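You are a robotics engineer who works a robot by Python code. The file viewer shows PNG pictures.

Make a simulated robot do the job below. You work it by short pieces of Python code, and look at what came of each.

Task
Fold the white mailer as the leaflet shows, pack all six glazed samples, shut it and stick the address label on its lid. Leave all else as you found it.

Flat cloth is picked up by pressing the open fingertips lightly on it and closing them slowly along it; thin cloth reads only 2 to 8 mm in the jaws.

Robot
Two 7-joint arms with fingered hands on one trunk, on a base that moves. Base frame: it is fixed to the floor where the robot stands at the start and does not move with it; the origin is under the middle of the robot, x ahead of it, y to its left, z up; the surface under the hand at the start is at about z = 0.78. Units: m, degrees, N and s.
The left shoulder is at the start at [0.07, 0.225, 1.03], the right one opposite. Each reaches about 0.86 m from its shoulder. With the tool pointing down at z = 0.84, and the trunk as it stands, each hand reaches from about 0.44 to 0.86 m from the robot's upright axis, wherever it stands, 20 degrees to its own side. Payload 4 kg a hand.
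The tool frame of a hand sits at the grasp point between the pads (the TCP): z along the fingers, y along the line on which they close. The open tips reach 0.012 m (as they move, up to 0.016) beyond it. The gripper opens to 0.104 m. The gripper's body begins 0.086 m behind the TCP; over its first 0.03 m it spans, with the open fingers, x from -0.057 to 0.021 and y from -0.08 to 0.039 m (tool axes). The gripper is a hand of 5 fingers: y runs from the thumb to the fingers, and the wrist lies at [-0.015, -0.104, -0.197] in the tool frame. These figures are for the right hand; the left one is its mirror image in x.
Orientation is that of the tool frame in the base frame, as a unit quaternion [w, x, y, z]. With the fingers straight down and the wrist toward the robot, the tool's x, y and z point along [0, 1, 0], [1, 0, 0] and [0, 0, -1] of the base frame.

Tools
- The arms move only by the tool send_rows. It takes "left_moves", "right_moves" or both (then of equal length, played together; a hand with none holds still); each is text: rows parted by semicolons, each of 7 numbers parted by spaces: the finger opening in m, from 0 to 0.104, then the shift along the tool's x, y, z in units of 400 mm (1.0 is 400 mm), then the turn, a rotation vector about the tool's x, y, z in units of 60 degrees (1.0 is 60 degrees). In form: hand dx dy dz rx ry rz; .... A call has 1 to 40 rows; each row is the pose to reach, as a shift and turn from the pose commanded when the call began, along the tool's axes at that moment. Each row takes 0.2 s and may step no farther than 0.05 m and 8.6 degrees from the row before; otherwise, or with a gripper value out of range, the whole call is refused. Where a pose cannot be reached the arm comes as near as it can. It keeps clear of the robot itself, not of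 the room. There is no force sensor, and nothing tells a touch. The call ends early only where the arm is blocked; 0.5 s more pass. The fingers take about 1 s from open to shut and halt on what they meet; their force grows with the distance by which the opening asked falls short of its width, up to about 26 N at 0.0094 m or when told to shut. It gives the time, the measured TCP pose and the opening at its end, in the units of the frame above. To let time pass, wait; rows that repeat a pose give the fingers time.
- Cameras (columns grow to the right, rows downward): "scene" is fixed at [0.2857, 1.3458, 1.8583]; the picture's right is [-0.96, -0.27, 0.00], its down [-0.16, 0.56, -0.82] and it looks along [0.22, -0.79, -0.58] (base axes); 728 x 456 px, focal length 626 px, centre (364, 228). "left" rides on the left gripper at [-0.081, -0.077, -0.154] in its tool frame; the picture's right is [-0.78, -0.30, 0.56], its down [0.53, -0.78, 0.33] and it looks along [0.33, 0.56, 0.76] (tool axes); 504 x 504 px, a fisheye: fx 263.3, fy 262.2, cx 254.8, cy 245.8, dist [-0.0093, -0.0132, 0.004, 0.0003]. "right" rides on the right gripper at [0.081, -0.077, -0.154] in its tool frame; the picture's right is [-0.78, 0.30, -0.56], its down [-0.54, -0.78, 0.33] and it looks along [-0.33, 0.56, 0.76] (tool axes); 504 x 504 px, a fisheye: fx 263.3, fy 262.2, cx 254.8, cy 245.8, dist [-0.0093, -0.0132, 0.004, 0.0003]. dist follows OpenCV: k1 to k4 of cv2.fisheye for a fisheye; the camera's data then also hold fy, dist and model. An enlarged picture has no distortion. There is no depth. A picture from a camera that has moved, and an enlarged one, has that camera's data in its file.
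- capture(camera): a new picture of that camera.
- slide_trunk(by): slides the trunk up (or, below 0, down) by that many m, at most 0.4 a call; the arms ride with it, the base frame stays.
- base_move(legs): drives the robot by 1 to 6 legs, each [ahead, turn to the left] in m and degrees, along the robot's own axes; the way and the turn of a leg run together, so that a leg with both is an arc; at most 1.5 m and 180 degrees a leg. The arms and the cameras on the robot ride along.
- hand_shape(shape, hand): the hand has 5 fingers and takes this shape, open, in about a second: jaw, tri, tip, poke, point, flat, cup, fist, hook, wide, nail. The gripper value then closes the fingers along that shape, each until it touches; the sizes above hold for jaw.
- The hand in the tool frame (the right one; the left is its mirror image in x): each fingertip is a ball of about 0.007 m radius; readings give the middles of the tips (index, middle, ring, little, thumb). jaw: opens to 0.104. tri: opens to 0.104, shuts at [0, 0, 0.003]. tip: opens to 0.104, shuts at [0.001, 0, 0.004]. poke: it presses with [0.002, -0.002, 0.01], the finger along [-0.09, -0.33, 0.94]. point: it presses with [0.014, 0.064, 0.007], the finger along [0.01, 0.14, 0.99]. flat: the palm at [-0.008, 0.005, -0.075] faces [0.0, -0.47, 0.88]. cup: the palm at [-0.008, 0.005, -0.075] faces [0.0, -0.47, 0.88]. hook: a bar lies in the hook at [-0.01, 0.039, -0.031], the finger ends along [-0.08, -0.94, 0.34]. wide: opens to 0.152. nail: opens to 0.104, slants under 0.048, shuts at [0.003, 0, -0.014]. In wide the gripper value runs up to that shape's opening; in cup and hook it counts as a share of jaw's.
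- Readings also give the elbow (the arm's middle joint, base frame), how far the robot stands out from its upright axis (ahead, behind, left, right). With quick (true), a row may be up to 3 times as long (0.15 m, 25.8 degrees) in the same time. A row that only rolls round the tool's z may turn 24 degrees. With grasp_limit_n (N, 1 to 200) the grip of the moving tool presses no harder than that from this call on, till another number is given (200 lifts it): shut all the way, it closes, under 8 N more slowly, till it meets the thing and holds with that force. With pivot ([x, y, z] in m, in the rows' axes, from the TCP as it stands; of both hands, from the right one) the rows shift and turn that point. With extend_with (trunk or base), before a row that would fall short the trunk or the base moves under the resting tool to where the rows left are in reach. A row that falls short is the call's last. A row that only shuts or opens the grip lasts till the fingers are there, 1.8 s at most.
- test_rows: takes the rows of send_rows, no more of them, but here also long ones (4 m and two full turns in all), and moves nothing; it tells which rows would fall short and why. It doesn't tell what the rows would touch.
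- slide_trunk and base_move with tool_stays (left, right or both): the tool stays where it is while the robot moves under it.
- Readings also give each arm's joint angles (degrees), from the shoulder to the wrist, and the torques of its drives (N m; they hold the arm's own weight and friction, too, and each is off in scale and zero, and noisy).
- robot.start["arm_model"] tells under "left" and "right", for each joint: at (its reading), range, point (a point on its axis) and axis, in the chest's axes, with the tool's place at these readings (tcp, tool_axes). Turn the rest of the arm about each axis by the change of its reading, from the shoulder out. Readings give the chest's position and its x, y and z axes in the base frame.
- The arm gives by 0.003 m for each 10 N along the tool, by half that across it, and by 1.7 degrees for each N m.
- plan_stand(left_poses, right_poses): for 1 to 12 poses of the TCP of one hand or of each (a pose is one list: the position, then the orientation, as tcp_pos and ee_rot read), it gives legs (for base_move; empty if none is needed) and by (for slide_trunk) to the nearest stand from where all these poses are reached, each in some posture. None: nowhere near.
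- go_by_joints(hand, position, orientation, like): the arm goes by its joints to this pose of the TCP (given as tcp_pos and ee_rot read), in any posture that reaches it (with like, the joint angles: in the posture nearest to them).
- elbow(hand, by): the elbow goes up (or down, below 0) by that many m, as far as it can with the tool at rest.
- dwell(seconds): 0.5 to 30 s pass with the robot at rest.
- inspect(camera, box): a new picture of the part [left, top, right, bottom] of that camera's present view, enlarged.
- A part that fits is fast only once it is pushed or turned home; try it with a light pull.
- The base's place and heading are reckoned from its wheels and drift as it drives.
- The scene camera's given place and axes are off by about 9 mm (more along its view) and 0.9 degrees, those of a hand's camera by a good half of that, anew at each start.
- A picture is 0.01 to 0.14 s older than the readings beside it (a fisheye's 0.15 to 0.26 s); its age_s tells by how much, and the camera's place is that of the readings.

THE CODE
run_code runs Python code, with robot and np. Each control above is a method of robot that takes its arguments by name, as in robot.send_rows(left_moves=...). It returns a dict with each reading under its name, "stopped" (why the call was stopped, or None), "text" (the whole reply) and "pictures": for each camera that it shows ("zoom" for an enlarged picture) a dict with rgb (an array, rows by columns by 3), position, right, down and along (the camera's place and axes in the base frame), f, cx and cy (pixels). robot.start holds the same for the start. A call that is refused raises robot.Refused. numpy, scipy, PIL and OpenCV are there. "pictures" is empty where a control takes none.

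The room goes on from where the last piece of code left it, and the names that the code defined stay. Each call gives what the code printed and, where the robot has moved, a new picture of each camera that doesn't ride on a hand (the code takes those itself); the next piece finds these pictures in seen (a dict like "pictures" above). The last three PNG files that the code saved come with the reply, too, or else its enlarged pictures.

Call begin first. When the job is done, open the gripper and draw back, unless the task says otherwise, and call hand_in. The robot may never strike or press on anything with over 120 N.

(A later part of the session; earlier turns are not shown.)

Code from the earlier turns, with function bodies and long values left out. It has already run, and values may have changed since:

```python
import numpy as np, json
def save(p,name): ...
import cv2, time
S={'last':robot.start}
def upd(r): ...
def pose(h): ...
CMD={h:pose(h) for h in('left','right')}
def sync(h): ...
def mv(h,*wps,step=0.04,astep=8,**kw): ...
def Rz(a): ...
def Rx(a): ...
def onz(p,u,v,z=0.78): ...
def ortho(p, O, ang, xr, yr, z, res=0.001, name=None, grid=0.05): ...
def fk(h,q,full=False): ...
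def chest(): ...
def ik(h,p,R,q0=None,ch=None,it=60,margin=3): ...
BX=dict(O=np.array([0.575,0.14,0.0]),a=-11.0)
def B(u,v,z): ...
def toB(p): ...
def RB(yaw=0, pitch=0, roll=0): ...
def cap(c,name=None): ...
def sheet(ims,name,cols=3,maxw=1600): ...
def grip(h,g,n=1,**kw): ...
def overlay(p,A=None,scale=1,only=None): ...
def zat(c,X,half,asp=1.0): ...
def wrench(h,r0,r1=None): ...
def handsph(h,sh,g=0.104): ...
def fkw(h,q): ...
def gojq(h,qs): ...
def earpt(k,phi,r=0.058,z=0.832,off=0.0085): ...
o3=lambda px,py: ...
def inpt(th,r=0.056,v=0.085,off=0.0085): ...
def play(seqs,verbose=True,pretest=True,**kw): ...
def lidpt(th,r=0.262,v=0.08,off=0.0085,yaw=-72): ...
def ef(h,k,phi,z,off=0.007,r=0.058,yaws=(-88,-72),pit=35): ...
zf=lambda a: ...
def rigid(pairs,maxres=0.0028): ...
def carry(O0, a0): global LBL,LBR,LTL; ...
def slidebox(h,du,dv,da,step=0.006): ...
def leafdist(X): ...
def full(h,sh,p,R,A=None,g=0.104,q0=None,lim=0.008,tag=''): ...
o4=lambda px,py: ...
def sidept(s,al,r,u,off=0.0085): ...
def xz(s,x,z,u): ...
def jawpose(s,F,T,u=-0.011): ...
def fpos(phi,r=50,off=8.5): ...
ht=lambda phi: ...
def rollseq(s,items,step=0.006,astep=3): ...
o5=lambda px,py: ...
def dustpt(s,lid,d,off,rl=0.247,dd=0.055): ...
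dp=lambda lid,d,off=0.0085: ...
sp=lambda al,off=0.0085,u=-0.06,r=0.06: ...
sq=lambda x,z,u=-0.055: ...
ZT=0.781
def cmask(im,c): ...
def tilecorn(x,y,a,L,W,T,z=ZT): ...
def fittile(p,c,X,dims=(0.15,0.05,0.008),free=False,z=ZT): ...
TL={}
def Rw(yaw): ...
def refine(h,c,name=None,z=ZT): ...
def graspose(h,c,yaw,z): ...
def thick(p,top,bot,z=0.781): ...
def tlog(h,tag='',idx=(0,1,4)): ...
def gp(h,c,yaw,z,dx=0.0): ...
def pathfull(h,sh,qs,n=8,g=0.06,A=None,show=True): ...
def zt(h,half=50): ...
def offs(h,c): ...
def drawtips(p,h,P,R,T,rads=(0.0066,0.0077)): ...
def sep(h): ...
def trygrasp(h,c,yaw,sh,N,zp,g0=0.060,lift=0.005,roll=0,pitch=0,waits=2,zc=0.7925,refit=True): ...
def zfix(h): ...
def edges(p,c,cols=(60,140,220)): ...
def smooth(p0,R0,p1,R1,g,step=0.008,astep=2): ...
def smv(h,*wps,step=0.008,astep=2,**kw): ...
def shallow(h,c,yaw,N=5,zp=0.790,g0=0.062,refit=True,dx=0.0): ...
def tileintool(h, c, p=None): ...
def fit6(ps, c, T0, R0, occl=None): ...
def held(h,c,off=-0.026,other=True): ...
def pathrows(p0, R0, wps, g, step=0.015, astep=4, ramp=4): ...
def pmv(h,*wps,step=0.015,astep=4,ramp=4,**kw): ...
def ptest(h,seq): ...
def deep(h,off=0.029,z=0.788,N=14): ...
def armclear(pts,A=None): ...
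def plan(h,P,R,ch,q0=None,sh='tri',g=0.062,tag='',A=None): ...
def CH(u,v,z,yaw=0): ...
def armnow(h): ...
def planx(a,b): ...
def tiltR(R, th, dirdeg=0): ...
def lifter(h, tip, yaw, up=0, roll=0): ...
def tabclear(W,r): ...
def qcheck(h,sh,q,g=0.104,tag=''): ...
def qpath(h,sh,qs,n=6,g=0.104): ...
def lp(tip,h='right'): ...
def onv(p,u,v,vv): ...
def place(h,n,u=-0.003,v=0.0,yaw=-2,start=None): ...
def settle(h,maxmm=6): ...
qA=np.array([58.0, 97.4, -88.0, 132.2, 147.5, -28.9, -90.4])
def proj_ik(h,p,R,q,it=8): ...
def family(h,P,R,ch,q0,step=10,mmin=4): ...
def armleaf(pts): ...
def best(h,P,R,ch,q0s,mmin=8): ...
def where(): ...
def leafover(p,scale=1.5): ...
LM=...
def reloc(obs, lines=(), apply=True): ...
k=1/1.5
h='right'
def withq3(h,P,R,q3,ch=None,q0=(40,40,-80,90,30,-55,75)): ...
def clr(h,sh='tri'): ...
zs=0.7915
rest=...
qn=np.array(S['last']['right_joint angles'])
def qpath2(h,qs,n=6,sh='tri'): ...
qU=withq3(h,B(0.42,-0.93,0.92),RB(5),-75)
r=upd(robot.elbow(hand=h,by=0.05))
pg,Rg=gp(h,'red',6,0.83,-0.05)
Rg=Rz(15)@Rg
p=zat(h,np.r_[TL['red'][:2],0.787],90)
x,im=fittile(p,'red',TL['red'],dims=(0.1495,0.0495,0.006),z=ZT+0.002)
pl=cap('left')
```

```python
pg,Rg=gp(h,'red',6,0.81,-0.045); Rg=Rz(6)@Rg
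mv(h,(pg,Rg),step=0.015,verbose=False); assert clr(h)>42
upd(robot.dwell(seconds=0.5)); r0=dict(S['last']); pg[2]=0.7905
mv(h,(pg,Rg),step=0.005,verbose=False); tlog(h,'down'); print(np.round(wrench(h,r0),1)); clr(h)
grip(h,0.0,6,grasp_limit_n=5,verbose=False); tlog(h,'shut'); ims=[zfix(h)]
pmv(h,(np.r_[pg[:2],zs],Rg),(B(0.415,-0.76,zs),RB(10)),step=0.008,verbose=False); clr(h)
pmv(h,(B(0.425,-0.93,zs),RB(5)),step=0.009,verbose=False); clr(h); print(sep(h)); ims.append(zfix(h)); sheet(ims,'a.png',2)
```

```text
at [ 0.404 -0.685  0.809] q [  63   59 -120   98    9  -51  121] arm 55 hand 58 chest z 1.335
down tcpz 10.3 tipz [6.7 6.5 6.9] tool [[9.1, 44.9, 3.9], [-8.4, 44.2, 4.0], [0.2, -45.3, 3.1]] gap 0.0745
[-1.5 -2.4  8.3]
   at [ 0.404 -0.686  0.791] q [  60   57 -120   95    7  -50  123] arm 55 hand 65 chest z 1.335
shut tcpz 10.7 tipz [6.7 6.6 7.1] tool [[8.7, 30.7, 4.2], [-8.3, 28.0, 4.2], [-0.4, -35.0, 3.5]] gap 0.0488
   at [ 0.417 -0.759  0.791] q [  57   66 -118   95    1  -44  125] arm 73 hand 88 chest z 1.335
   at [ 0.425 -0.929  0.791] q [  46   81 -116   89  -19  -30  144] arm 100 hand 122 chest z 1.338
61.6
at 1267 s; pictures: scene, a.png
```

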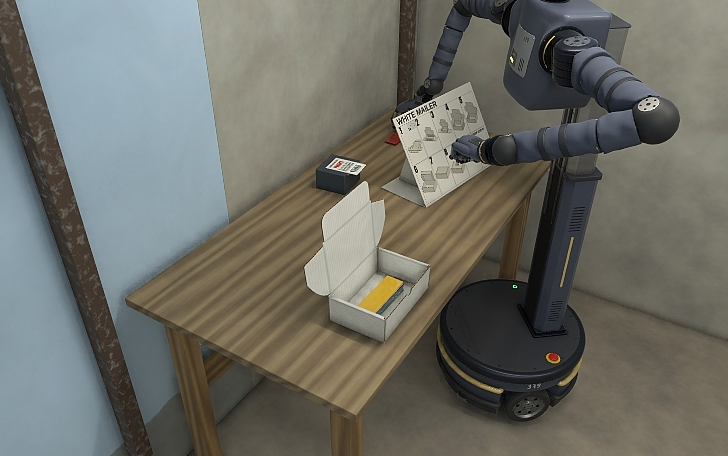

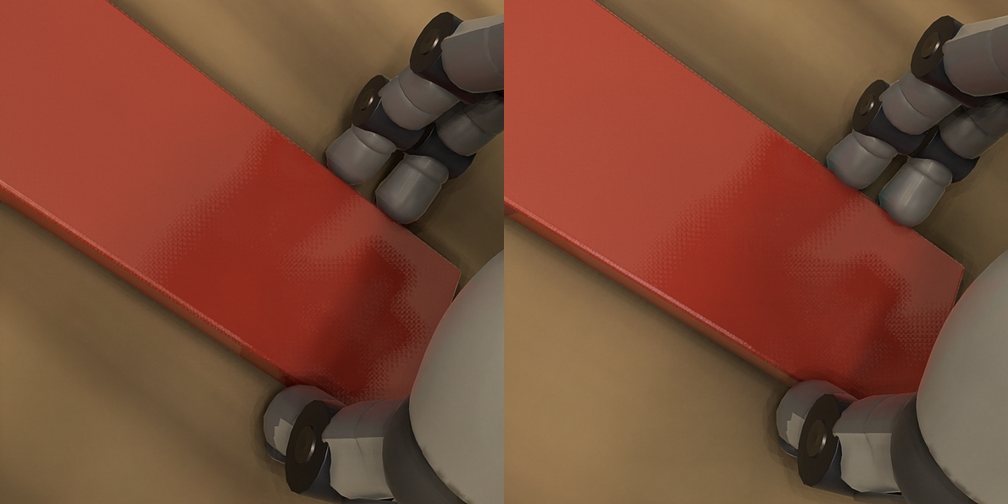

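```python
pmv(h,(B(0.43,-0.98,zs),RB(3)),step=0.009,verbose=False); clr(h)
grip(h,0.064,3,verbose=False,grasp_limit_n=200)
P,R=pose(h); TL['red']=np.r_[(P+R[:,0]*0.045)[:2],BX['a']+90]
mv(h,(CMD[h][0]+[0,0,0.03],R),verbose=False)
r=upd(robot.elbow(hand=h,by=-0.03)); clr(h)
pg,Rg=gp(h,'red',0,0.85); mv(h,(pg,Rg),verbose=False); upd(robot.dwell(seconds=0.5)); assert clr(h)>60
p=zat(h,np.r_[TL['red'][:2],0.787],105); x,im=fittile(p,'red',TL['red'],dims=(0.1495,0.0495,0.006),z=ZT+0.002); print(toB(np.r_[x[:2],0]),x[2]-BX['a']); TL['red']=x
shallow(h,'red',0,refit=False); clr(h); sheet([{'rgb':im},zfix(h)],'a.png',2)
print(ptest(h,pathrows(*CMD[h],rest[:-1],0.0,0.009,3)))
```

```text
at [ 0.43  -0.98   0.792] q [  40   82 -114   84  -29  -26  156] arm 117 hand 139 chest z 1.338
   at [ 0.431 -0.98   0.822] q [  89   98 -148   96   -5  -23  119] arm 117 hand 133 chest z 1.300
   at [ 0.427 -0.935  0.849] q [  80   97 -135  104    5  -32  113] arm 101 hand 110 chest z 1.305
red [ 0.7255 -0.8516 72.1506] med px 0.5
[ 0.4306 -0.9365  0.    ] 87.95313054968769
down tcpz 9.9 tipz [5.7 6.1 7.1] tool [[7.3, 37.7, 4.4], [-8.9, 38.9, 4.0], [-0.1, -39.8, 2.6]] gap 0.0605
   F [0.2 0.1 4. ]
shut tcpz 10.4 tipz [6.5 5.8 7.8] tool [[8.7, 30.4, 4.0], [-9.2, 30.1, 4.7], [0.2, -32.7, 2.5]] gap 0.0461
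   F [0.8 0.7 1.8] sep 63.1
   at [ 0.43  -0.936  0.791] q [  72   84 -140   95   -8  -33  139] arm 99 hand 122 chest z 1.302
True
at 1282 s; pictures: scene, a.png
```

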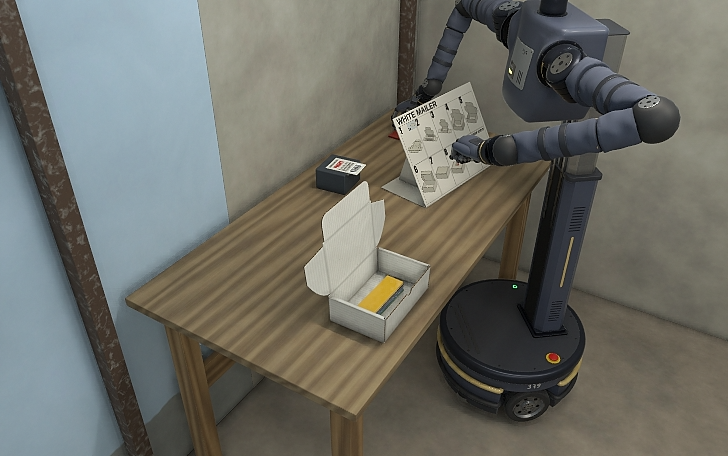

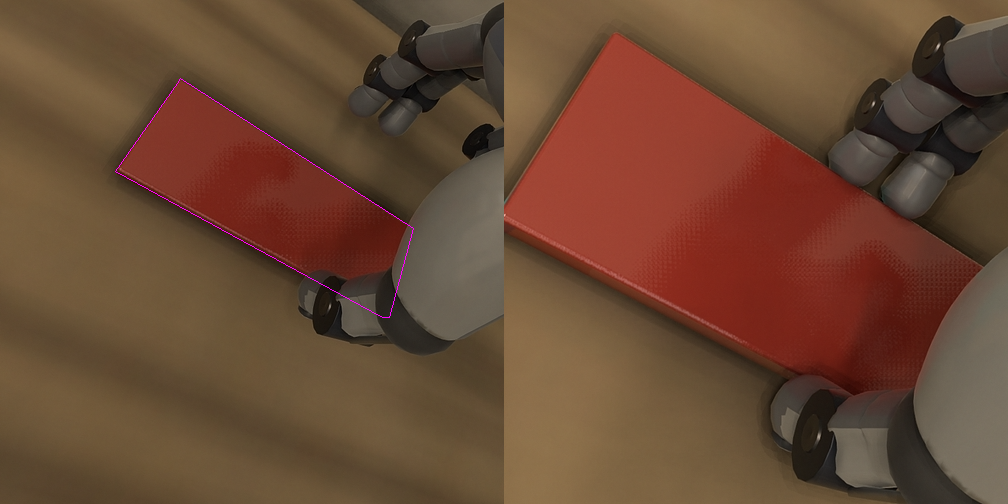

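```python
p,R=CMD[h]; mv(h,(np.r_[p[:2],zs],R),verbose=False)
for w in [(B(0.43,-0.96,zs),RB(8)),(B(0.425,-0.975,zs),RB(22)),(B(0.42,-0.985,zs),RB(42)),(B(0.38,-1.005,zs),RB(72)),(B(0.29,-1.02,zs),RB(88)),(B(0.135,-1.02,zs),RB(90))]:
    pmv(h,w,step=0.009,astep=3,ramp=3,verbose=False); c_=clr(h); print(sep(h)); assert c_>55 and sep(h)>56
save(zfix(h),'a.png')
```

```text
at [ 0.43  -0.96   0.791] q [  69   88 -138   91  -26  -24  147] arm 115 hand 138 chest z 1.302
61.199999999999996
   at [ 0.423 -0.975  0.792] q [  65   89 -136   86  -64  -18  172] arm 133 hand 143 chest z 1.302
60.7
right at [ 0.702  -0.8916  0.7921] err [-0.0001  0.0038  0.0006] aerr 8.1 gap 0.0453 t 1290.5 q [85.2, 99.5, -145.7, 89.8, -90.7, -7.6, 173.8]

right_joint angles: [85.2, 99.5, -145.7, 89.8, -90.7, -7.6, 173.8]
right_joint torques: [0.31, 0.65, 2.58, -0.25, -0.14, -0.23, -0.03]
right_elbow: [0.4467, -0.9427, 1.2578]
right joints allow a turn about the tool's z of: [20.0, -60.0]
trunk travel left (down, up): [-0.768, 0.172]
robot x, y, heading: [0.2022, -0.4441, 23.7]
stands out: [0.379, 0.27, 0.622, 0.668]
chest position: [0.202, -0.4434, 1.2725]
chest axes: [[0.9139, 0.4059, 0.0001], [-0.4059, 0.9139, -0.0002], [-0.0001, 0.0001, 1.0]]
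Traceback (most recent call last):
  File "code197", line 3, in <module>
    pmv(h,w,step=0.009,astep=3,ramp=3,verbose=False); c_=clr(h); print(sep(h)); assert c_>55 and sep(h)>56
    ~~~^^^^^^^^^^^^^^^^^^^^^^^^^^^^^^^^^^^^^^^^^^^^^
  File "code134", line 15, in pmv
    def pmv(h,*wps,step=0.015,astep=4,ramp=4,**kw): return play({h:pathrows(*CMD[h],wps,G[h],step,astep,ramp)},**kw)
                                                           ~~~~^^^^^^^^^^^^^^^^^^^^^^^^^^^^^^^^^^^^^^^^^^^^^^^^^^^^^
  File "code61", line 8, in play
    return _play(seqs,verbose,**kw)
  File "code8", line 49, in play
    print(r['text'][-500:]); raise RuntimeError('move fell short')
                             ^^^^^^^^^^^^^^^^^^^^^^^^^^^^^^^^^^^^^
RuntimeError: move fell short
at 1290 s; pictures: scene
```

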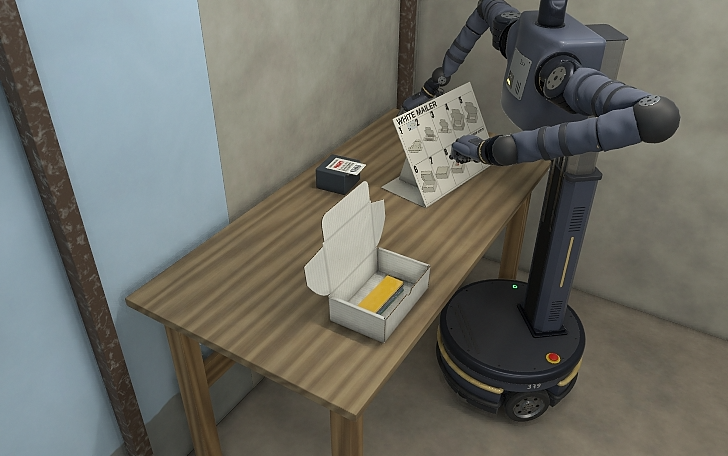

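```python
grip(h,0.066,3,verbose=False,grasp_limit_n=200,pretest=False)
P,R=pose(h); ang=np.degrees(np.arctan2(R[1,0],R[0,0])); TL['red']=np.r_[P[:2],ang]; print(toB(P),ang-BX['a'])
upd(robot.slide_trunk(by=0.07)); sync('left'); sync('right'); clr(h)
qn=np.array(S['last']['right_joint angles'])
qF=ik(h,B(0.42,-0.98,0.87),RB(ang-BX['a']-90+5),[20,95,-85,90,70,15,10])[0]; print(qF); qpath2(h,[qn,qF])
```

```text
[ 0.4185 -0.9804  0.7925] 125.69286641028562
   at [ 0.419 -0.981  0.862] q [  84   99 -145   90  -90   -8  174] arm 153 hand 107 chest z 1.341
[ 12.6672  95.0363 -82.7653  85.1925  60.1339  19.852   31.1485]
[  72   99 -134   89  -65   -3  150] [ 0.409 -1.013  0.858] maxu 0.472 low 0.842 arm 163 hand 113
[  60   98 -124   88  -40    1  126] [ 0.395 -1.025  0.856] maxu 0.460 low 0.838 arm 170 hand 115
[  48   97 -114   87  -15    6  102] [ 0.384 -1.021  0.857] maxu 0.452 low 0.837 arm 175 hand 115
[  36   96 -103   87   10   11   79] [ 0.383 -1.006  0.86 ] maxu 0.452 low 0.841 arm 178 hand 115
[ 25  96 -93  86  35  15  55] [ 0.395 -0.989  0.864] maxu 0.462 low 0.849 arm 179 hand 116
[ 13  95 -83  85  60  20  31] [ 0.42 -0.98  0.87] maxu 0.483 low 0.859 arm 178 hand 120
at 1294 s; pictures: scene
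```

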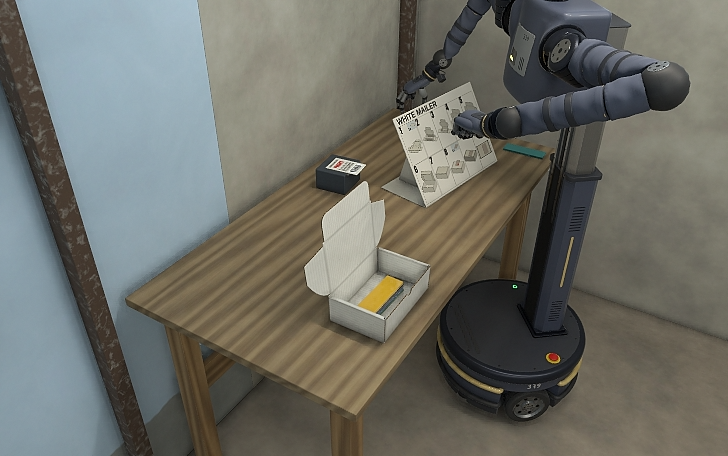

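```python
gojq(h,[qF]); clr(h); upd(robot.dwell(seconds=0.5))
p=zat(h,np.r_[TL['red'][:2],0.787],105); x,im=fittile(p,'red',TL['red'],dims=(0.1495,0.0495,0.006),z=ZT+0.002); print(toB(np.r_[x[:2],0]),x[2]-BX['a']); TL['red']=x
shallow(h,'red',36,refit=False); clr(h); ims=[{'rgb':im},zfix(h)]
p,R=CMD[h]; mv(h,(np.r_[p[:2],zs],R),verbose=False)
for w in [(B(0.38,-1.005,zs),RB(72)),(B(0.29,-1.02,zs),RB(88)),(B(0.135,-1.02,zs),RB(90))]:
    pmv(h,w,step=0.009,astep=3,ramp=3,verbose=False); c_=clr(h); print(sep(h)); assert c_>55 and sep(h)>56
ims.append(zfix(h)); sheet(ims,'a.png',3)
```

```text
right [ 0.4193 -0.9806  0.8712] [17.3, 94.9, -87.0, 84.7, 57.6, 19.9, 33.3] 1298.0
   at [ 0.419 -0.981  0.871] q [ 17  95 -87  85  58  20  33] arm 179 hand 120 chest z 1.342
red [  0.7007  -0.8925 -70.3379] med px 0.5
[ 0.4179 -0.9827  0.    ] -54.53538350670645
down tcpz 10.7 tipz [6.4 7.2 7.8] tool [[8.7, 38.0, 4.4], [-9.1, 37.6, 3.6], [-0.8, -39.3, 2.8]] gap 0.0612
   F [ 0.6 -0.6  3.8]
shut tcpz 11.0 tipz [6.2 6.7 7.9] tool [[9.5, 27.4, 5.0], [-9.0, 29.6, 4.6], [0.1, -33.6, 2.8]] gap 0.0478
   F [1.6 0.4 6.7] sep 61.0
   at [ 0.42  -0.98   0.792] q [ 16  82 -91  73  76  22  20] arm 146 hand 140 chest z 1.341
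   at [ 0.383 -1.004  0.792] q [ 20  80 -99  59  31  44  35] arm 169 hand 175 chest z 1.341
61.29999999999999
   at [ 0.293 -1.019  0.792] q [  12   83 -100   69   31   47   16] arm 167 hand 177 chest z 1.341
61.6
   at [ 0.138 -1.019  0.791] q [  -3   84 -103   88   56   46  -20] arm 143 hand 88 chest z 1.342
59.8
at 1315 s; pictures: scene, a.png
```

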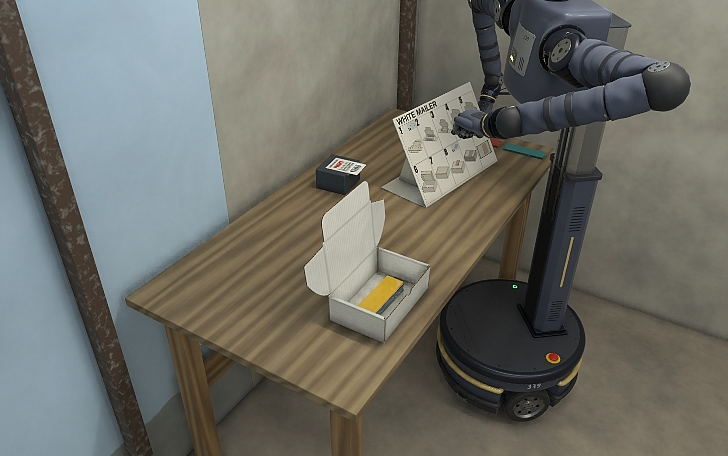

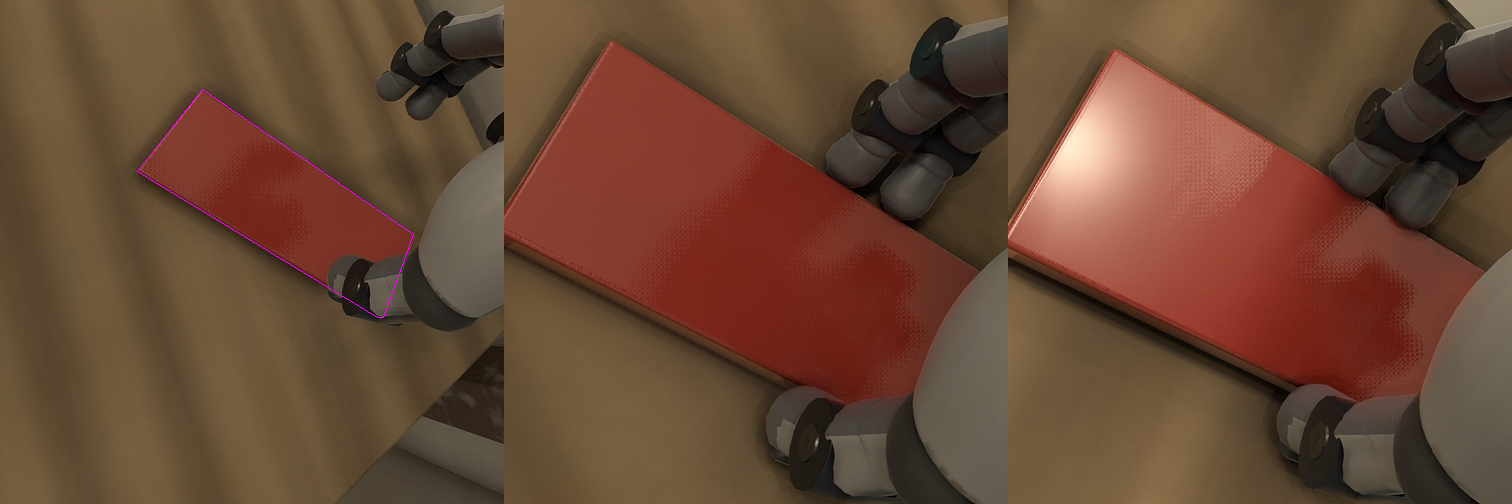

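```python
mv(h,(B(0.135,-1.02,0.7895),RB(90)),verbose=False); grip(h,0.062,3,verbose=False,grasp_limit_n=200)
TL['red']=np.r_[pose(h)[0][:2],BX['a']]
mv(h,(B(0.14,-1.03,0.83),RB(90)),(B(0.25,-1.04,0.88),RB(90)),verbose=False); clr(h)
upd(robot.slide_trunk(by=0.09)); sync('left'); sync('right'); clr(h)
mv(h,(B(0.36,-0.98,1.10),RB(90)),verbose=False); clr(h)
qn=np.array(S['last']['right_joint angles']); qP=np.array([15.6,65.6,-11.5,131.2,79.1,-72.3,-6.])
qpath2(h,[qn,qP],8)
```

```text
at [ 0.251 -1.04   0.879] q [ -1  99 -92  88  34  48   8] arm 196 hand 131 chest z 1.342
   at [ 0.25  -1.039  0.97 ] q [  0 100 -92  88  34  48   8] arm 228 hand 103 chest z 1.430
   at [ 0.361 -0.979  1.101] q [ -5 117 -69  93  19  50  36] arm 320 hand 184 chest z 1.430
[ -2 111 -62  98  27  35  31] [ 0.401 -0.903  1.072] maxu 0.451 low 1.060 arm 271 hand 190
[  0 104 -55 103  34  20  26] [ 0.428 -0.832  1.063] maxu 0.478 low 1.048 arm 242 hand 164
[  3  98 -48 108  42   4  20] [ 0.438 -0.769  1.066] maxu 0.490 low 1.051 arm 229 hand 155
[  5  91 -40 112  49 -11  15] [ 0.431 -0.714  1.08 ] maxu 0.484 low 1.064 arm 227 hand 158
[  8  85 -33 117  57 -26  10] [ 0.408 -0.668  1.101] maxu 0.463 low 1.087 arm 237 hand 176
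[ 10  78 -26 122  64 -42   5] [ 0.371 -0.634  1.131] maxu 0.428 low 1.118 arm 258 hand 153
[ 13  72 -19 126  72 -57  -1] [ 0.327 -0.616  1.165] maxu 0.383 low 1.154 arm 251 hand 140
[ 16  66 -12 131  79 -72  -6] [ 0.282 -0.615  1.201] maxu 0.341 low 1.190 arm 221 hand 149
at 1322 s; pictures: scene
```

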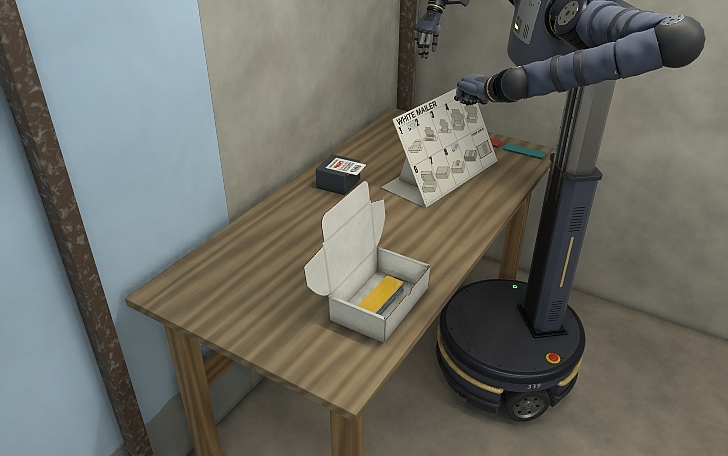

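```python
gojq(h,[qP]); print(S['last']['stands out'])
r=upd(robot.base_move(legs=[[0,-12-where()[1]],[-0.235,0],[0,12]])); sync('left'); sync('right'); print(r['stopped'],where())
upd(robot.dwell(seconds=0.5)); pl=cap('left'); pr=cap('right')
sheet([{'rgb':leafover(pl)},{'rgb':leafover(pr)}],'a.png',2)
```

```text
right [ 0.2816 -0.6153  1.2009] [15.3, 67.2, -12.3, 131.1, 79.5, -70.3, -6.2] 1325.8
[0.468, 0.27, 0.621, 0.607]
None (array([-0.4126, -0.6352,  1.4334]), np.float64(-1.4872458789995395))
at 1332 s; pictures: scene, a.png
```

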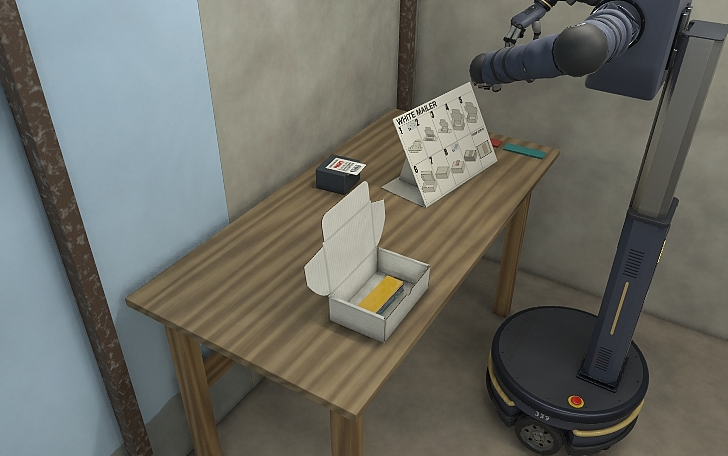

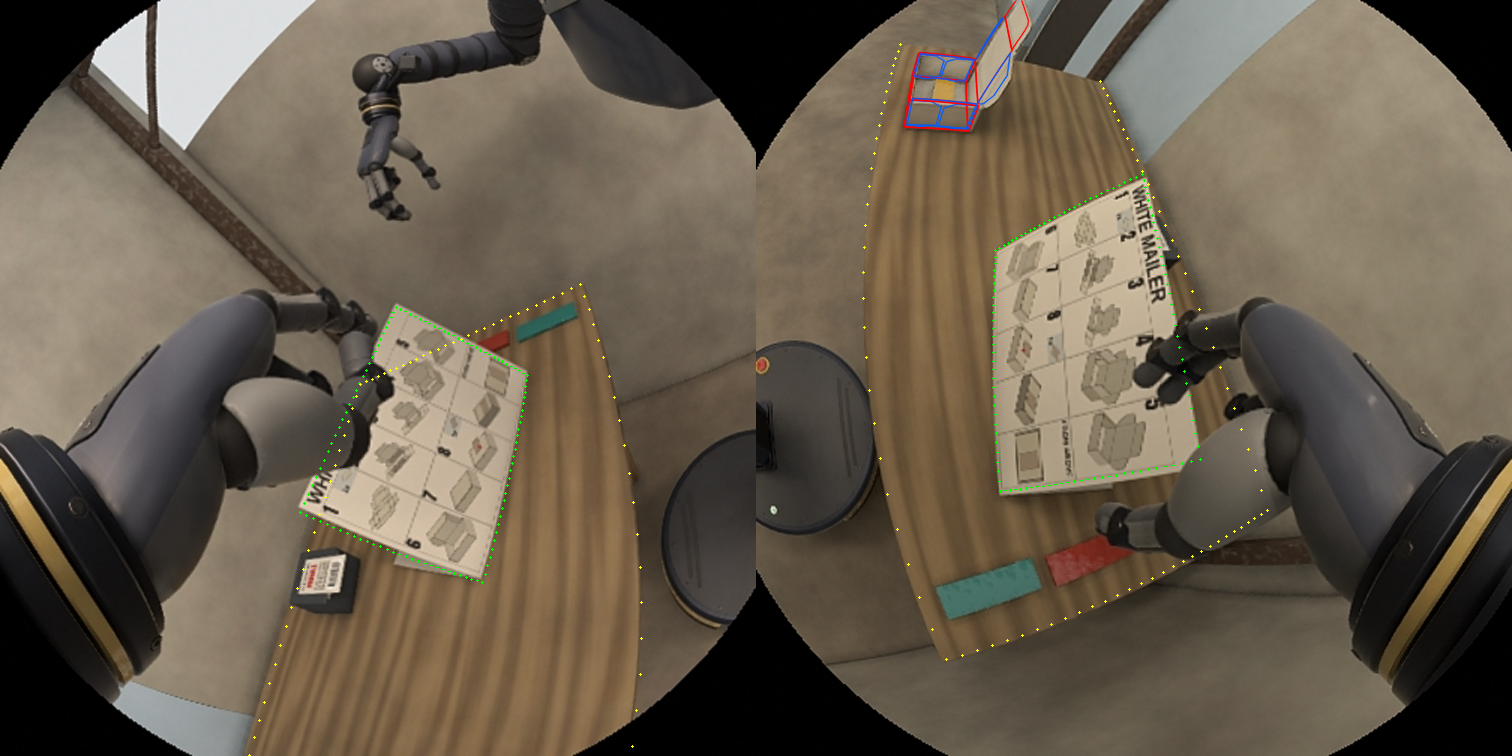

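```python
for uv in [(826-756,663),(925-756,651),(1190-756,588),(1300-756,596)]: print('wall',toB(onz(pr,uv[0]*k,uv[1]*k,0.0)))
for uv in [(622,402),(750,354)]: print('wall',toB(onz(pl,uv[0]*k,uv[1]*k,0.0)))
ch=(chest()[0]*[1,1,0]+[0,0,1.24],chest()[1]); q=None
for u,v,z,yw in [(-0.05,-1.02,0.95,90),(-0.035,-1.02,0.792,90),(-0.08,-0.99,0.792,90),(-0.08,-0.85,0.792,90),(-0.08,-0.7,0.792,90),(-0.08,-0.55,0.792,90),(-0.07,-0.40,0.792,90),(-0.08,-0.8,0.85,90),(0.138,-1.02,0.84,90),(0.138,-1.02,0.792,90)]: q=plan(h,B(u,v,z),RB(yw),ch,q)
```

```text
wall [-0.5826 -1.3286  0.    ]
wall [-0.2155 -1.3542  0.    ]
wall [ 0.8776 -1.5377 -0.    ]
wall [ 1.6065 -2.0129  0.    ]
wall [-0.0845 -1.3486  0.    ]
wall [-0.689  -1.3254 -0.    ]
 [-0.05 -1.02  0.95] [ -3  77  -3 106 112 -80 -80] m35 arm(box,leaf) (793, 'dR', 263) handleaf 134 elb [-0.34 -1.18  1.16] {}
 [-0.035 -1.02   0.792] [  6  60 -22  88  98 -75 -93] m40 arm(box,leaf) (793, 'dR', 213) handleaf 87 elb [-0.32 -1.15  1.07] {}
 [-0.08  -0.99   0.792] [ -5  65 -19 100  99 -66 -89] m44 arm(box,leaf) (793, 'dR', 215) handleaf 85 elb [-0.35 -1.16  1.09] {}
 [-0.08  -0.85   0.792] [  5  54 -33 112  80 -63 -64] m31 arm(box,leaf) (748, 'dR', 140) handleaf 72 elb [-0.32 -1.12  1.04] {}
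 [-0.08  -0.7    0.792] [ 15  35 -48 114  58 -67 -42] m30 arm(box,leaf) (602, 'dR', 147) handleaf 100 elb [-0.27 -1.04  0.97] {}
 [-0.08  -0.55   0.792] [ 23  13 -61 103  44 -69 -29] m36 arm(box,leaf) (457, 'dR', 172) handleaf 128 elb [-0.22 -0.92  0.94] {}
 [-0.07  -0.4    0.792] [ 35  -9 -74  77  43 -60 -20] m14 arm(box,leaf) (314, 'dR', 188) handleaf 168 elb [-0.16 -0.8   0.98] {}
 [-0.08 -0.8   0.85] [ 28  60 -57 122  80 -56 -46] m21 arm(box,leaf) (702, 'dR', 161) handleaf 108 elb [-0.26 -1.14  1.09] {}
 [ 0.138 -1.02   0.84 ] [ 53  44 -53  48 102 -84 -99] m31 arm(box,leaf) (793, 'dR', 160) handleaf 76 elb [-0.15 -1.09  1.1 ] {}
 [ 0.138 -1.02   0.792] [  52   39  -53   38  101  -82 -107] m32 arm(box,leaf) (793, 'dR', 156) handleaf 89 elb [-0.14 -1.06  1.09] {}
at 1332 s; pictures: none, as the robot has not moved
```

```python
P,R=CMD['left']; mv('left',(P+Rz(BX['a'])@[-0.03,0.22,0.03],Rz(25)@R))
mv(h,(B(-0.04,-1.0,1.17),RB(80)),verbose=False); clr(h)
upd(robot.slide_trunk(by=-0.22)); sync('left'); sync('right'); clr(h); print(toB(pose('left')[0]),armnow('left'))
mv(h,(B(-0.035,-1.02,0.88),RB(90)),verbose=False); clr(h); upd(robot.dwell(seconds=0.5))
p=zat(h,np.r_[TL['teal'][:2],0.787],105); x,im=fittile(p,'teal',TL['teal'],dims=(0.1495,0.0495,0.006),z=ZT+0.002); print(toB(np.r_[x[:2],0]),x[2]-BX['a']); TL['teal']=x
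shallow(h,'teal',90,refit=False); clr(h); ims=[{'rgb':im},zfix(h)]
p,R=CMD[h]; mv(h,(np.r_[p[:2],zs],R),verbose=False)
pmv(h,(B(-0.08,-0.995,zs),RB(90)),(B(-0.08,-0.96,zs),RB(90)),step=0.008,astep=3,ramp=3,verbose=False); clr(h); upd(robot.dwell(seconds=0.5))
ims.append({'rgb':ortho(cap(h),BX['O'],BX['a'],(-0.2,0.1),(-1.1,-0.8),0.785,0.000595,None,0.05)[:504,:504]}); sheet(ims,'a.png',3)
```

```text
left at [0.4045 0.0032 1.2551] err [-0.0003  0.0019 -0.0015] aerr 0.2 gap 0.0 t 1333.5 q [75.7, 128.1, -93.0, 116.7, 158.5, -53.9, -91.0]
   at [-0.041 -1.001  1.174] q [ -5  75   5 111 109 -78 -65] arm 386 hand 217 chest z 1.433
   at [-0.041 -1.     0.953] q [ -5  74   5 111 109 -78 -65] arm 261 hand 118 chest z 1.214
[-0.1145 -0.2015  1.0367] ((297, 'tuck', 541), array([-0.515, -0.136,  1.258]))
   at [-0.034 -1.02   0.879] q [  4  67  -9  99 103 -84 -82] arm 236 hand 101 chest z 1.214
teal [  0.2519  -0.808  -15.1902] med px 0.8
[-0.037  -1.0236  0.    ] 0.6123676103240836
down tcpz 9.2 tipz [5.2 5.  6.1] tool [[8.0, 37.9, 4.1], [-8.2, 38.1, 4.3], [0.1, -38.7, 3.0]] gap 0.06
   F [-0.8 -0.   4.2]
shut tcpz 9.6 tipz [5.6 5.9 6.7] tool [[7.5, 29.0, 3.9], [-8.8, 29.2, 3.7], [0.0, -33.1, 3.0]] gap 0.0457
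   F [-0.5 -0.9  4.8] sep 62.1
   at [-0.035 -1.024  0.791] q [  4  59 -14  90  96 -80 -91] arm 217 hand 90 chest z 1.215
   at [-0.079 -0.961  0.792] q [ -7  61 -12 106  93 -71 -80] arm 196 hand 68 chest z 1.215
at 1349 s; pictures: scene, a.png
```

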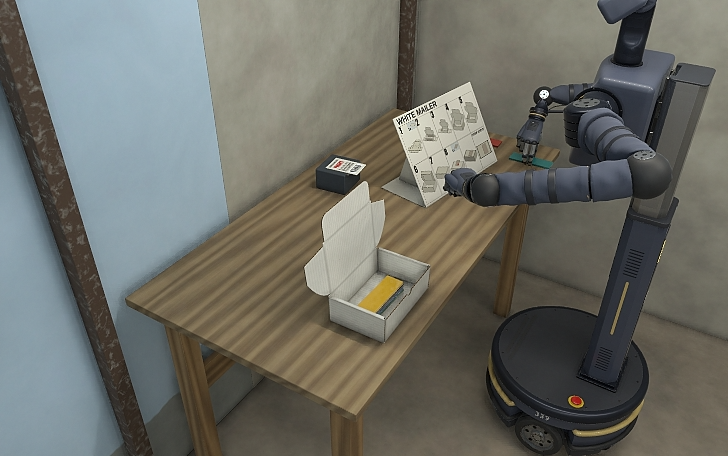

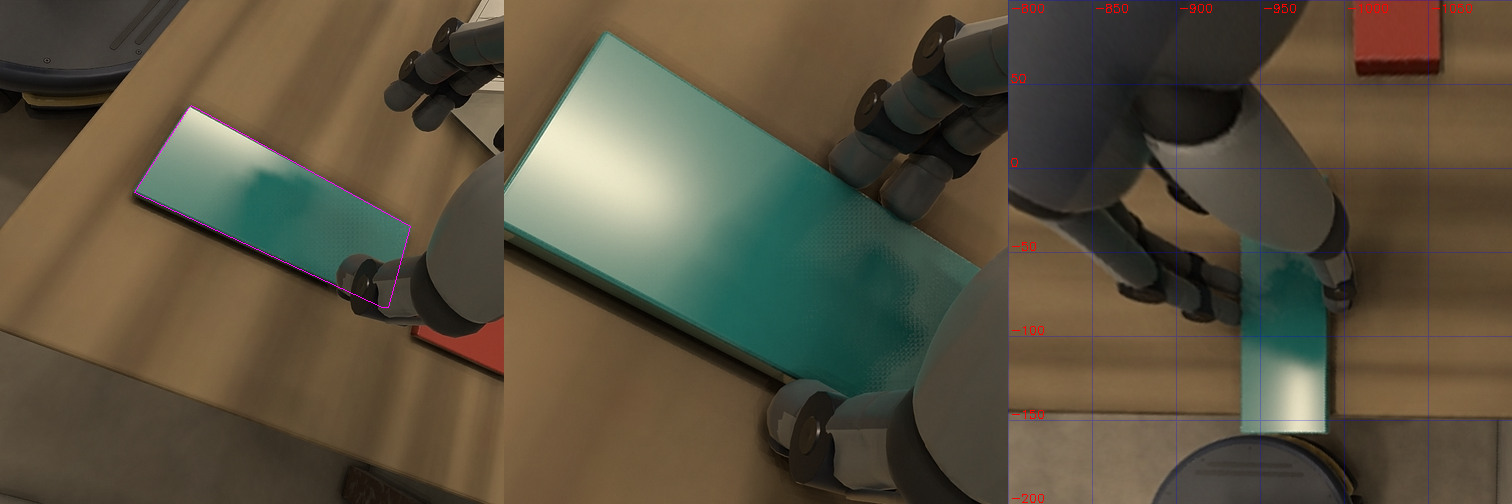

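```python
for w in [(B(-0.08,-0.82,zs),RB(90)),(B(-0.065,-0.62,zs),RB(90)),(B(-0.05,-0.41,zs),RB(90))]:
    pmv(h,w,step=0.011,astep=3,ramp=3,verbose=False); c_=clr(h); print(sep(h)); assert c_>35 and sep(h)>56
ims=[zfix(h)]
mv(h,(B(-0.05,-0.41,0.7895),RB(90)),verbose=False); grip(h,0.062,3,verbose=False,grasp_limit_n=200)
TL['teal']=np.r_[pose(h)[0][:2],BX['a']]
mv(h,(B(-0.06,-0.41,0.84),RB(90)),(B(-0.10,-0.7,0.86),RB(90)),verbose=False); clr(h)
mv(h,(B(-0.10,-0.9,0.86),RB(90)),(B(-0.06,-1.035,0.86),RB(90)),verbose=False); clr(h)
mv(h,(B(0.07,-1.035,0.85),RB(90)),verbose=False); clr(h); upd(robot.dwell(seconds=0.5))
ims.append(zat(h,np.r_[TL['red'][:2],0.787],105)); sheet(ims,'a.png',2)
```

```text
at [-0.079 -0.82   0.792] q [  4  47 -28 117  73 -72 -57] arm 135 hand 77 chest z 1.215
60.900000000000006
   at [-0.065 -0.62   0.792] q [ 17  18 -47 111  49 -78 -38] arm 151 hand 101 chest z 1.214
60.900000000000006
   at [-0.051 -0.41   0.791] q [ 37  -8 -71  79  46 -64 -21] arm 172 hand 148 chest z 1.214
60.6
   at [-0.101 -0.701  0.859] q [ 46  49 -76 129  67 -56 -19] arm 199 hand 146 chest z 1.214
   at [-0.06  -1.035  0.862] q [ 40  86 -65 100 123 -63 -94] arm 257 hand 124 chest z 1.214
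   at [ 0.069 -1.034  0.848] q [ 54  62 -66  72 115 -76 -93] arm 192 hand 74 chest z 1.214
at 1370 s; pictures: scene, a.png
```

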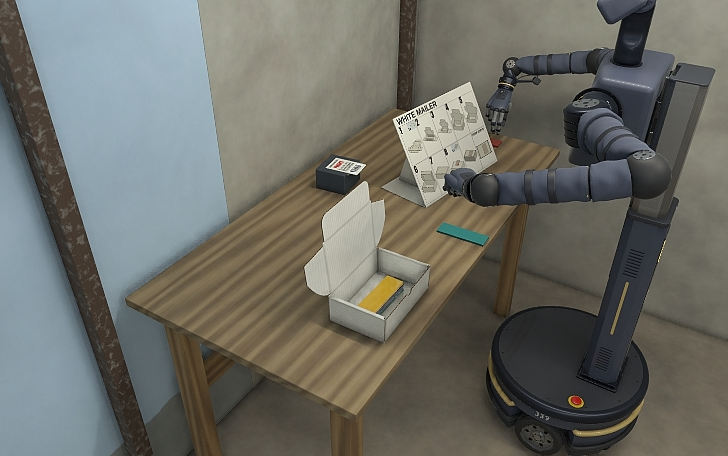

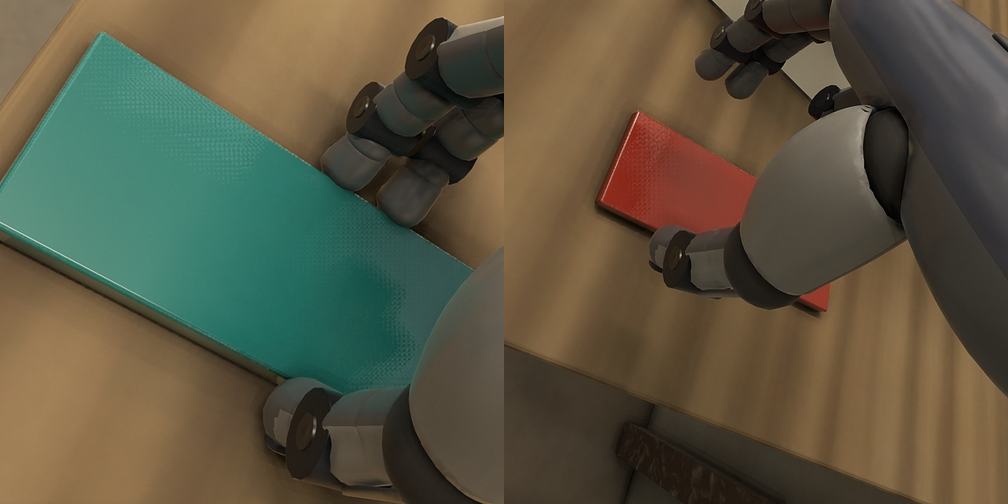

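```python
mv(h,(B(0.135,-1.028,0.85),RB(90)),verbose=False); assert clr(h)>45; upd(robot.dwell(seconds=0.5))
p=zat(h,np.r_[TL['red'][:2],0.787],105); x,im=fittile(p,'red',TL['red'],dims=(0.1495,0.0495,0.006),z=ZT+0.002); print(toB(np.r_[x[:2],0]),x[2]-BX['a']); TL['red']=x
assert abs(toB(np.r_[x[:2],0])[0]-0.135)<0.012
shallow(h,'red',90,refit=False); clr(h); ims=[{'rgb':im},zfix(h)]
p,R=CMD[h]; mv(h,(np.r_[p[:2],zs],R),verbose=False)
for w in [[(B(-0.04,-1.02,zs),RB(90)),(B(-0.08,-0.99,zs),RB(90)),(B(-0.08,-0.96,zs),RB(90))],[(B(-0.08,-0.82,zs),RB(90))],[(B(-0.065,-0.62,zs),RB(90)),(B(-0.06,-0.535,zs),RB(90))]]:
    pmv(h,*w,step=0.010,astep=3,ramp=3,verbose=False); c_=clr(h); print(sep(h)); assert c_>35 and sep(h)>56
ims.append(zfix(h)); sheet(ims,'a.png',3)
```

```text
at [ 0.135 -1.027  0.85 ] q [ 62  50 -68  53 114 -82 -97] arm 170 hand 80 chest z 1.212
red [  0.4146  -0.859  -15.232 ] med px 0.8
[ 0.1334 -1.0284  0.    ] 0.5705548640845972
down tcpz 9.8 tipz [6.  5.8 6.5] tool [[8.4, 36.8, 3.9], [-7.7, 37.3, 4.1], [0.0, -39.0, 3.2]] gap 0.0603
   F [-0.3 -1.   4.7]
shut tcpz 11.0 tipz [7.  7.  8.2] tool [[9.3, 28.6, 4.1], [-8.0, 28.5, 4.1], [0.1, -34.9, 2.7]] gap 0.0469
   F [-0.7  1.   5. ] sep 63.5
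   at [ 0.134 -1.026  0.792] q [  57   44  -67   43  113  -80 -105] arm 168 hand 93 chest z 1.212
   at [-0.08  -0.961  0.792] q [ 37  79 -73 107 113 -49 -86] arm 195 hand 68 chest z 1.211
60.7
   at [-0.08  -0.822  0.791] q [ 40  64 -75 118  86 -46 -52] arm 135 hand 77 chest z 1.211
60.7
   at [-0.062 -0.535  0.792] q [ 45  16 -80 101  55 -57 -14] arm 159 hand 114 chest z 1.213
59.7
at 1393 s; pictures: scene, a.png
```

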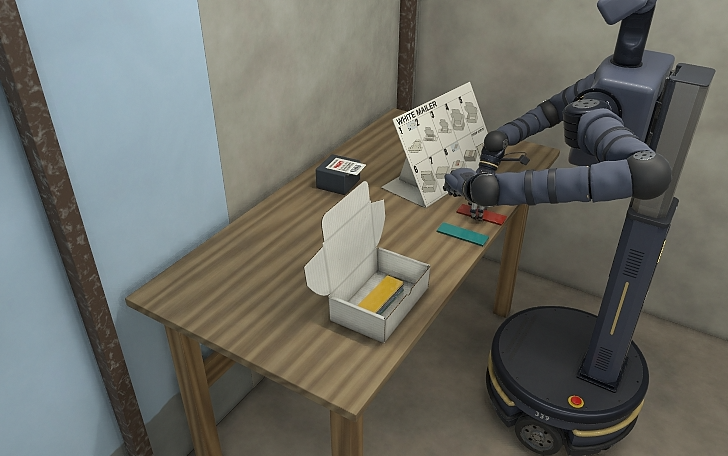

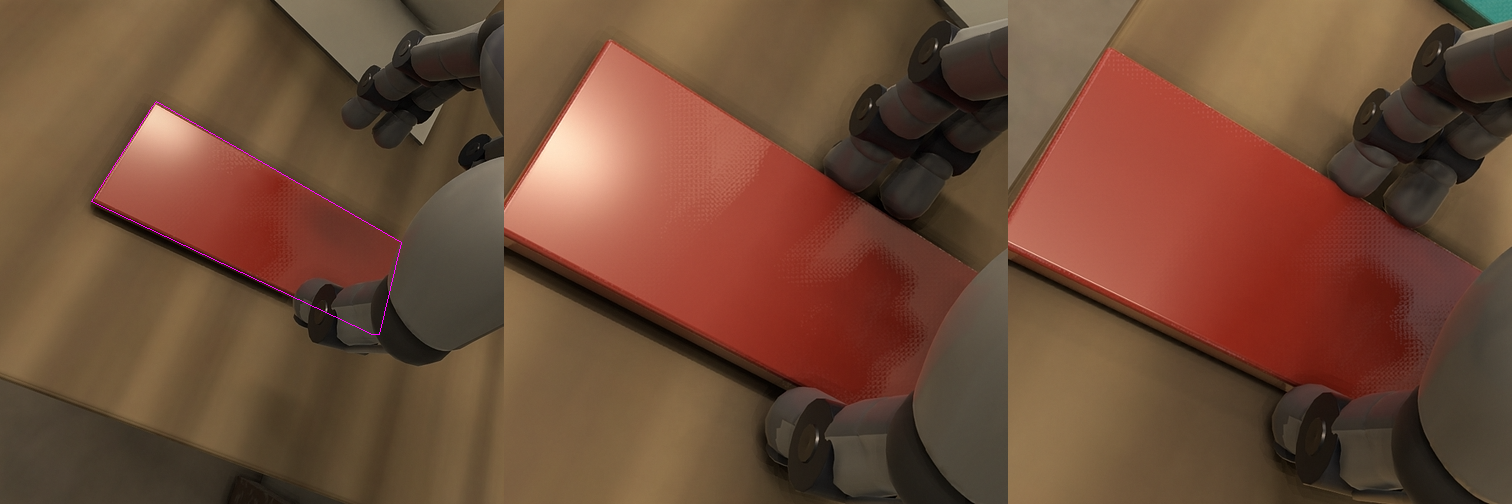

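```python
mv(h,(B(-0.06,-0.535,0.7895),RB(90)),verbose=False); grip(h,0.062,3,verbose=False,grasp_limit_n=200)
TL['red']=np.r_[pose(h)[0][:2],BX['a']]
mv(h,(B(-0.07,-0.56,0.85),RB(90)),(B(-0.05,-0.80,0.97),RB(60)),verbose=False); clr(h)
upd(robot.slide_trunk(by=0.20)); sync('left'); sync('right'); clr(h)
gojq('left',[qA]); print(S['last']['stands out'],toB(S['last']['right_elbow']),toB(S['last']['left_elbow']),toB(pose('left')[0]))
c,hd=where()
r=upd(robot.base_move(legs=[[0,91-hd],[-0.055-c[1],0],[0,-91]])); sync('left'); sync('right'); print(r['stopped'],where())
upd(robot.dwell(seconds=0.5)); pl=cap('left'); pr=cap('right')
sheet([{'rgb':leafover(pl)},{'rgb':leafover(pr)}],'a.png',2)
```

```text
at [-0.052 -0.8    0.968] q [ 48  68 -54 139  74 -61   4] arm 245 hand 127 chest z 1.214
   at [-0.052 -0.801  1.167] q [ 48  69 -56 139  74 -60   4] arm 371 hand 227 chest z 1.413
left [-0.0817 -0.4192  1.1574] [61.1, 97.7, -90.9, 132.2, 146.9, -29.1, -89.9] 1403.0
[0.43, 0.27, 0.622, 0.597] [-0.2473 -1.1644  1.3343] [-0.3502 -0.0811  1.4254] [-0.0817 -0.4192  1.1574]
None (array([-0.4421, -0.061 ,  1.4131]), np.float64(0.006663346841630613))
at 1415 s; pictures: scene, a.png
```

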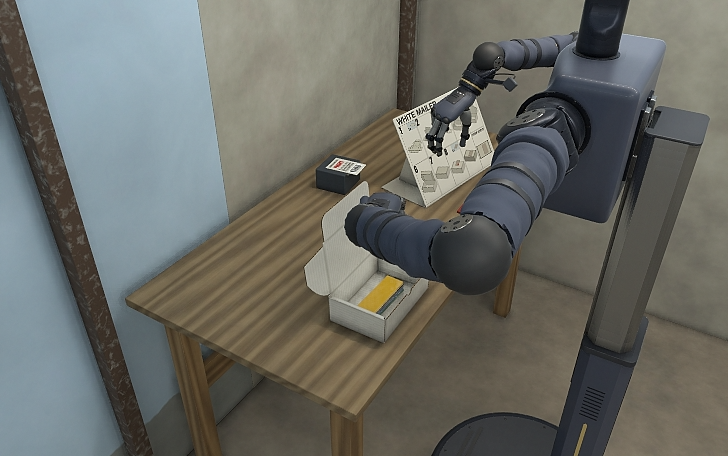

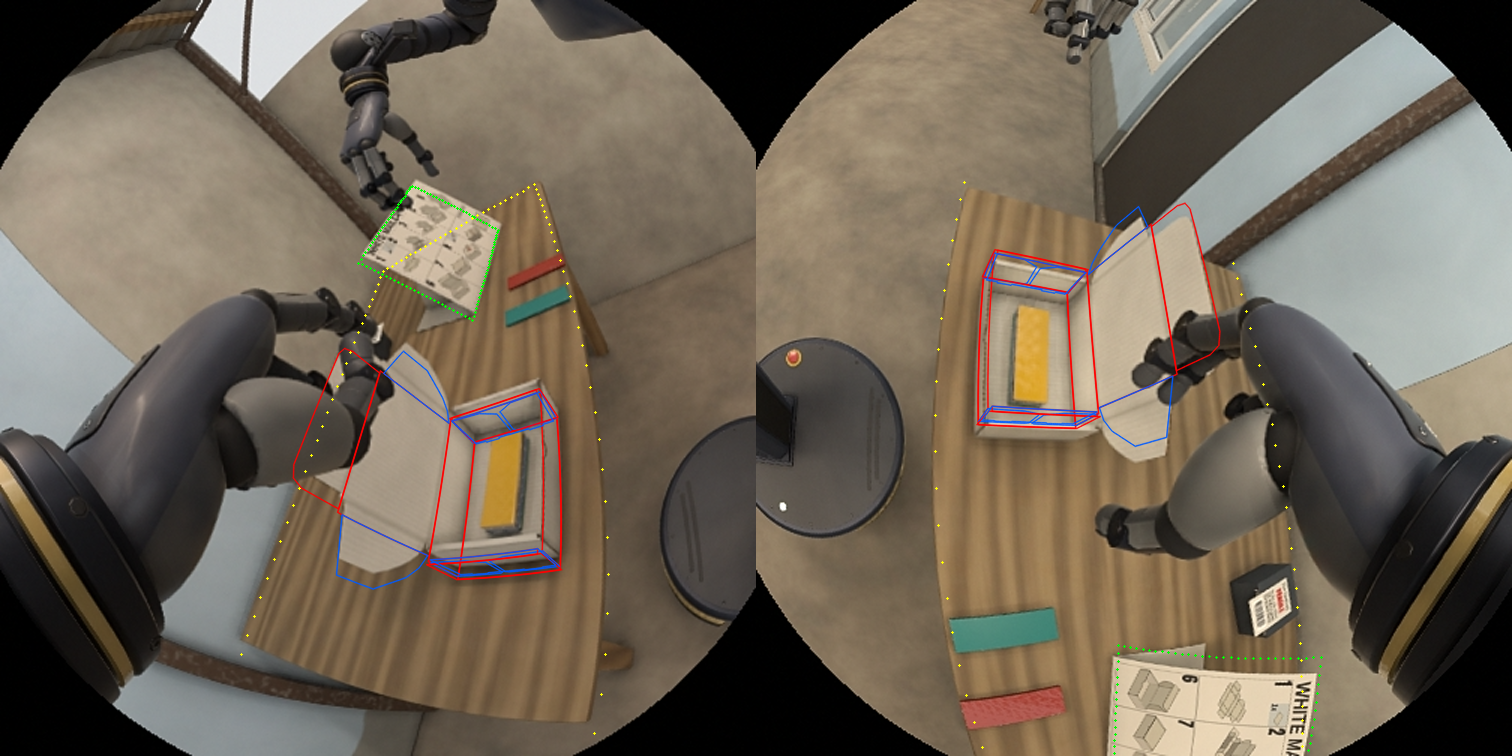

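```python
reloc([(pl,587*k,722*k,LM['FL']),(pr,(970-756)*k,188*k,LM['FL']),(pr,(1113-756)*k,657*k,LM['LBL']),(pr,(1318-756)*k,673*k,LM['LTL']),(pl,476*k,315*k,LM['LBL']),(pr,(976-756)*k,437*k,(-0.0775,-0.1235,0.782))],
      [(pr,(933-756)*k,500*k),(pl,604*k,550*k)])
upd(robot.slide_trunk(by=1.24-chest()[0][2])); sync('left'); sync('right'); print(where())
upd(robot.dwell(seconds=0.5)); pl=zat('left',B(0,0,0.82),115); pr=zat('right',B(0,0,0.82),115)
sheet([{'rgb':overlay(pl,scale=1.5,only=['base','front','back','sL','sR','spL','spR','lid'])},{'rgb':overlay(pr,scale=1.5,only=['base','front','back','sL','sR','spL','spR','lid'])}],'a.png',2)
```

```text
shift [-0.8 -5.8] turn -1.46 res [1.3 3.5 2.1 2.1 2.8 1.7] [-1.7 -0.4]
(array([-0.4431, -0.0545,  1.2401]), np.float64(1.482522078652213))
at 1418 s; pictures: scene, a.png
```

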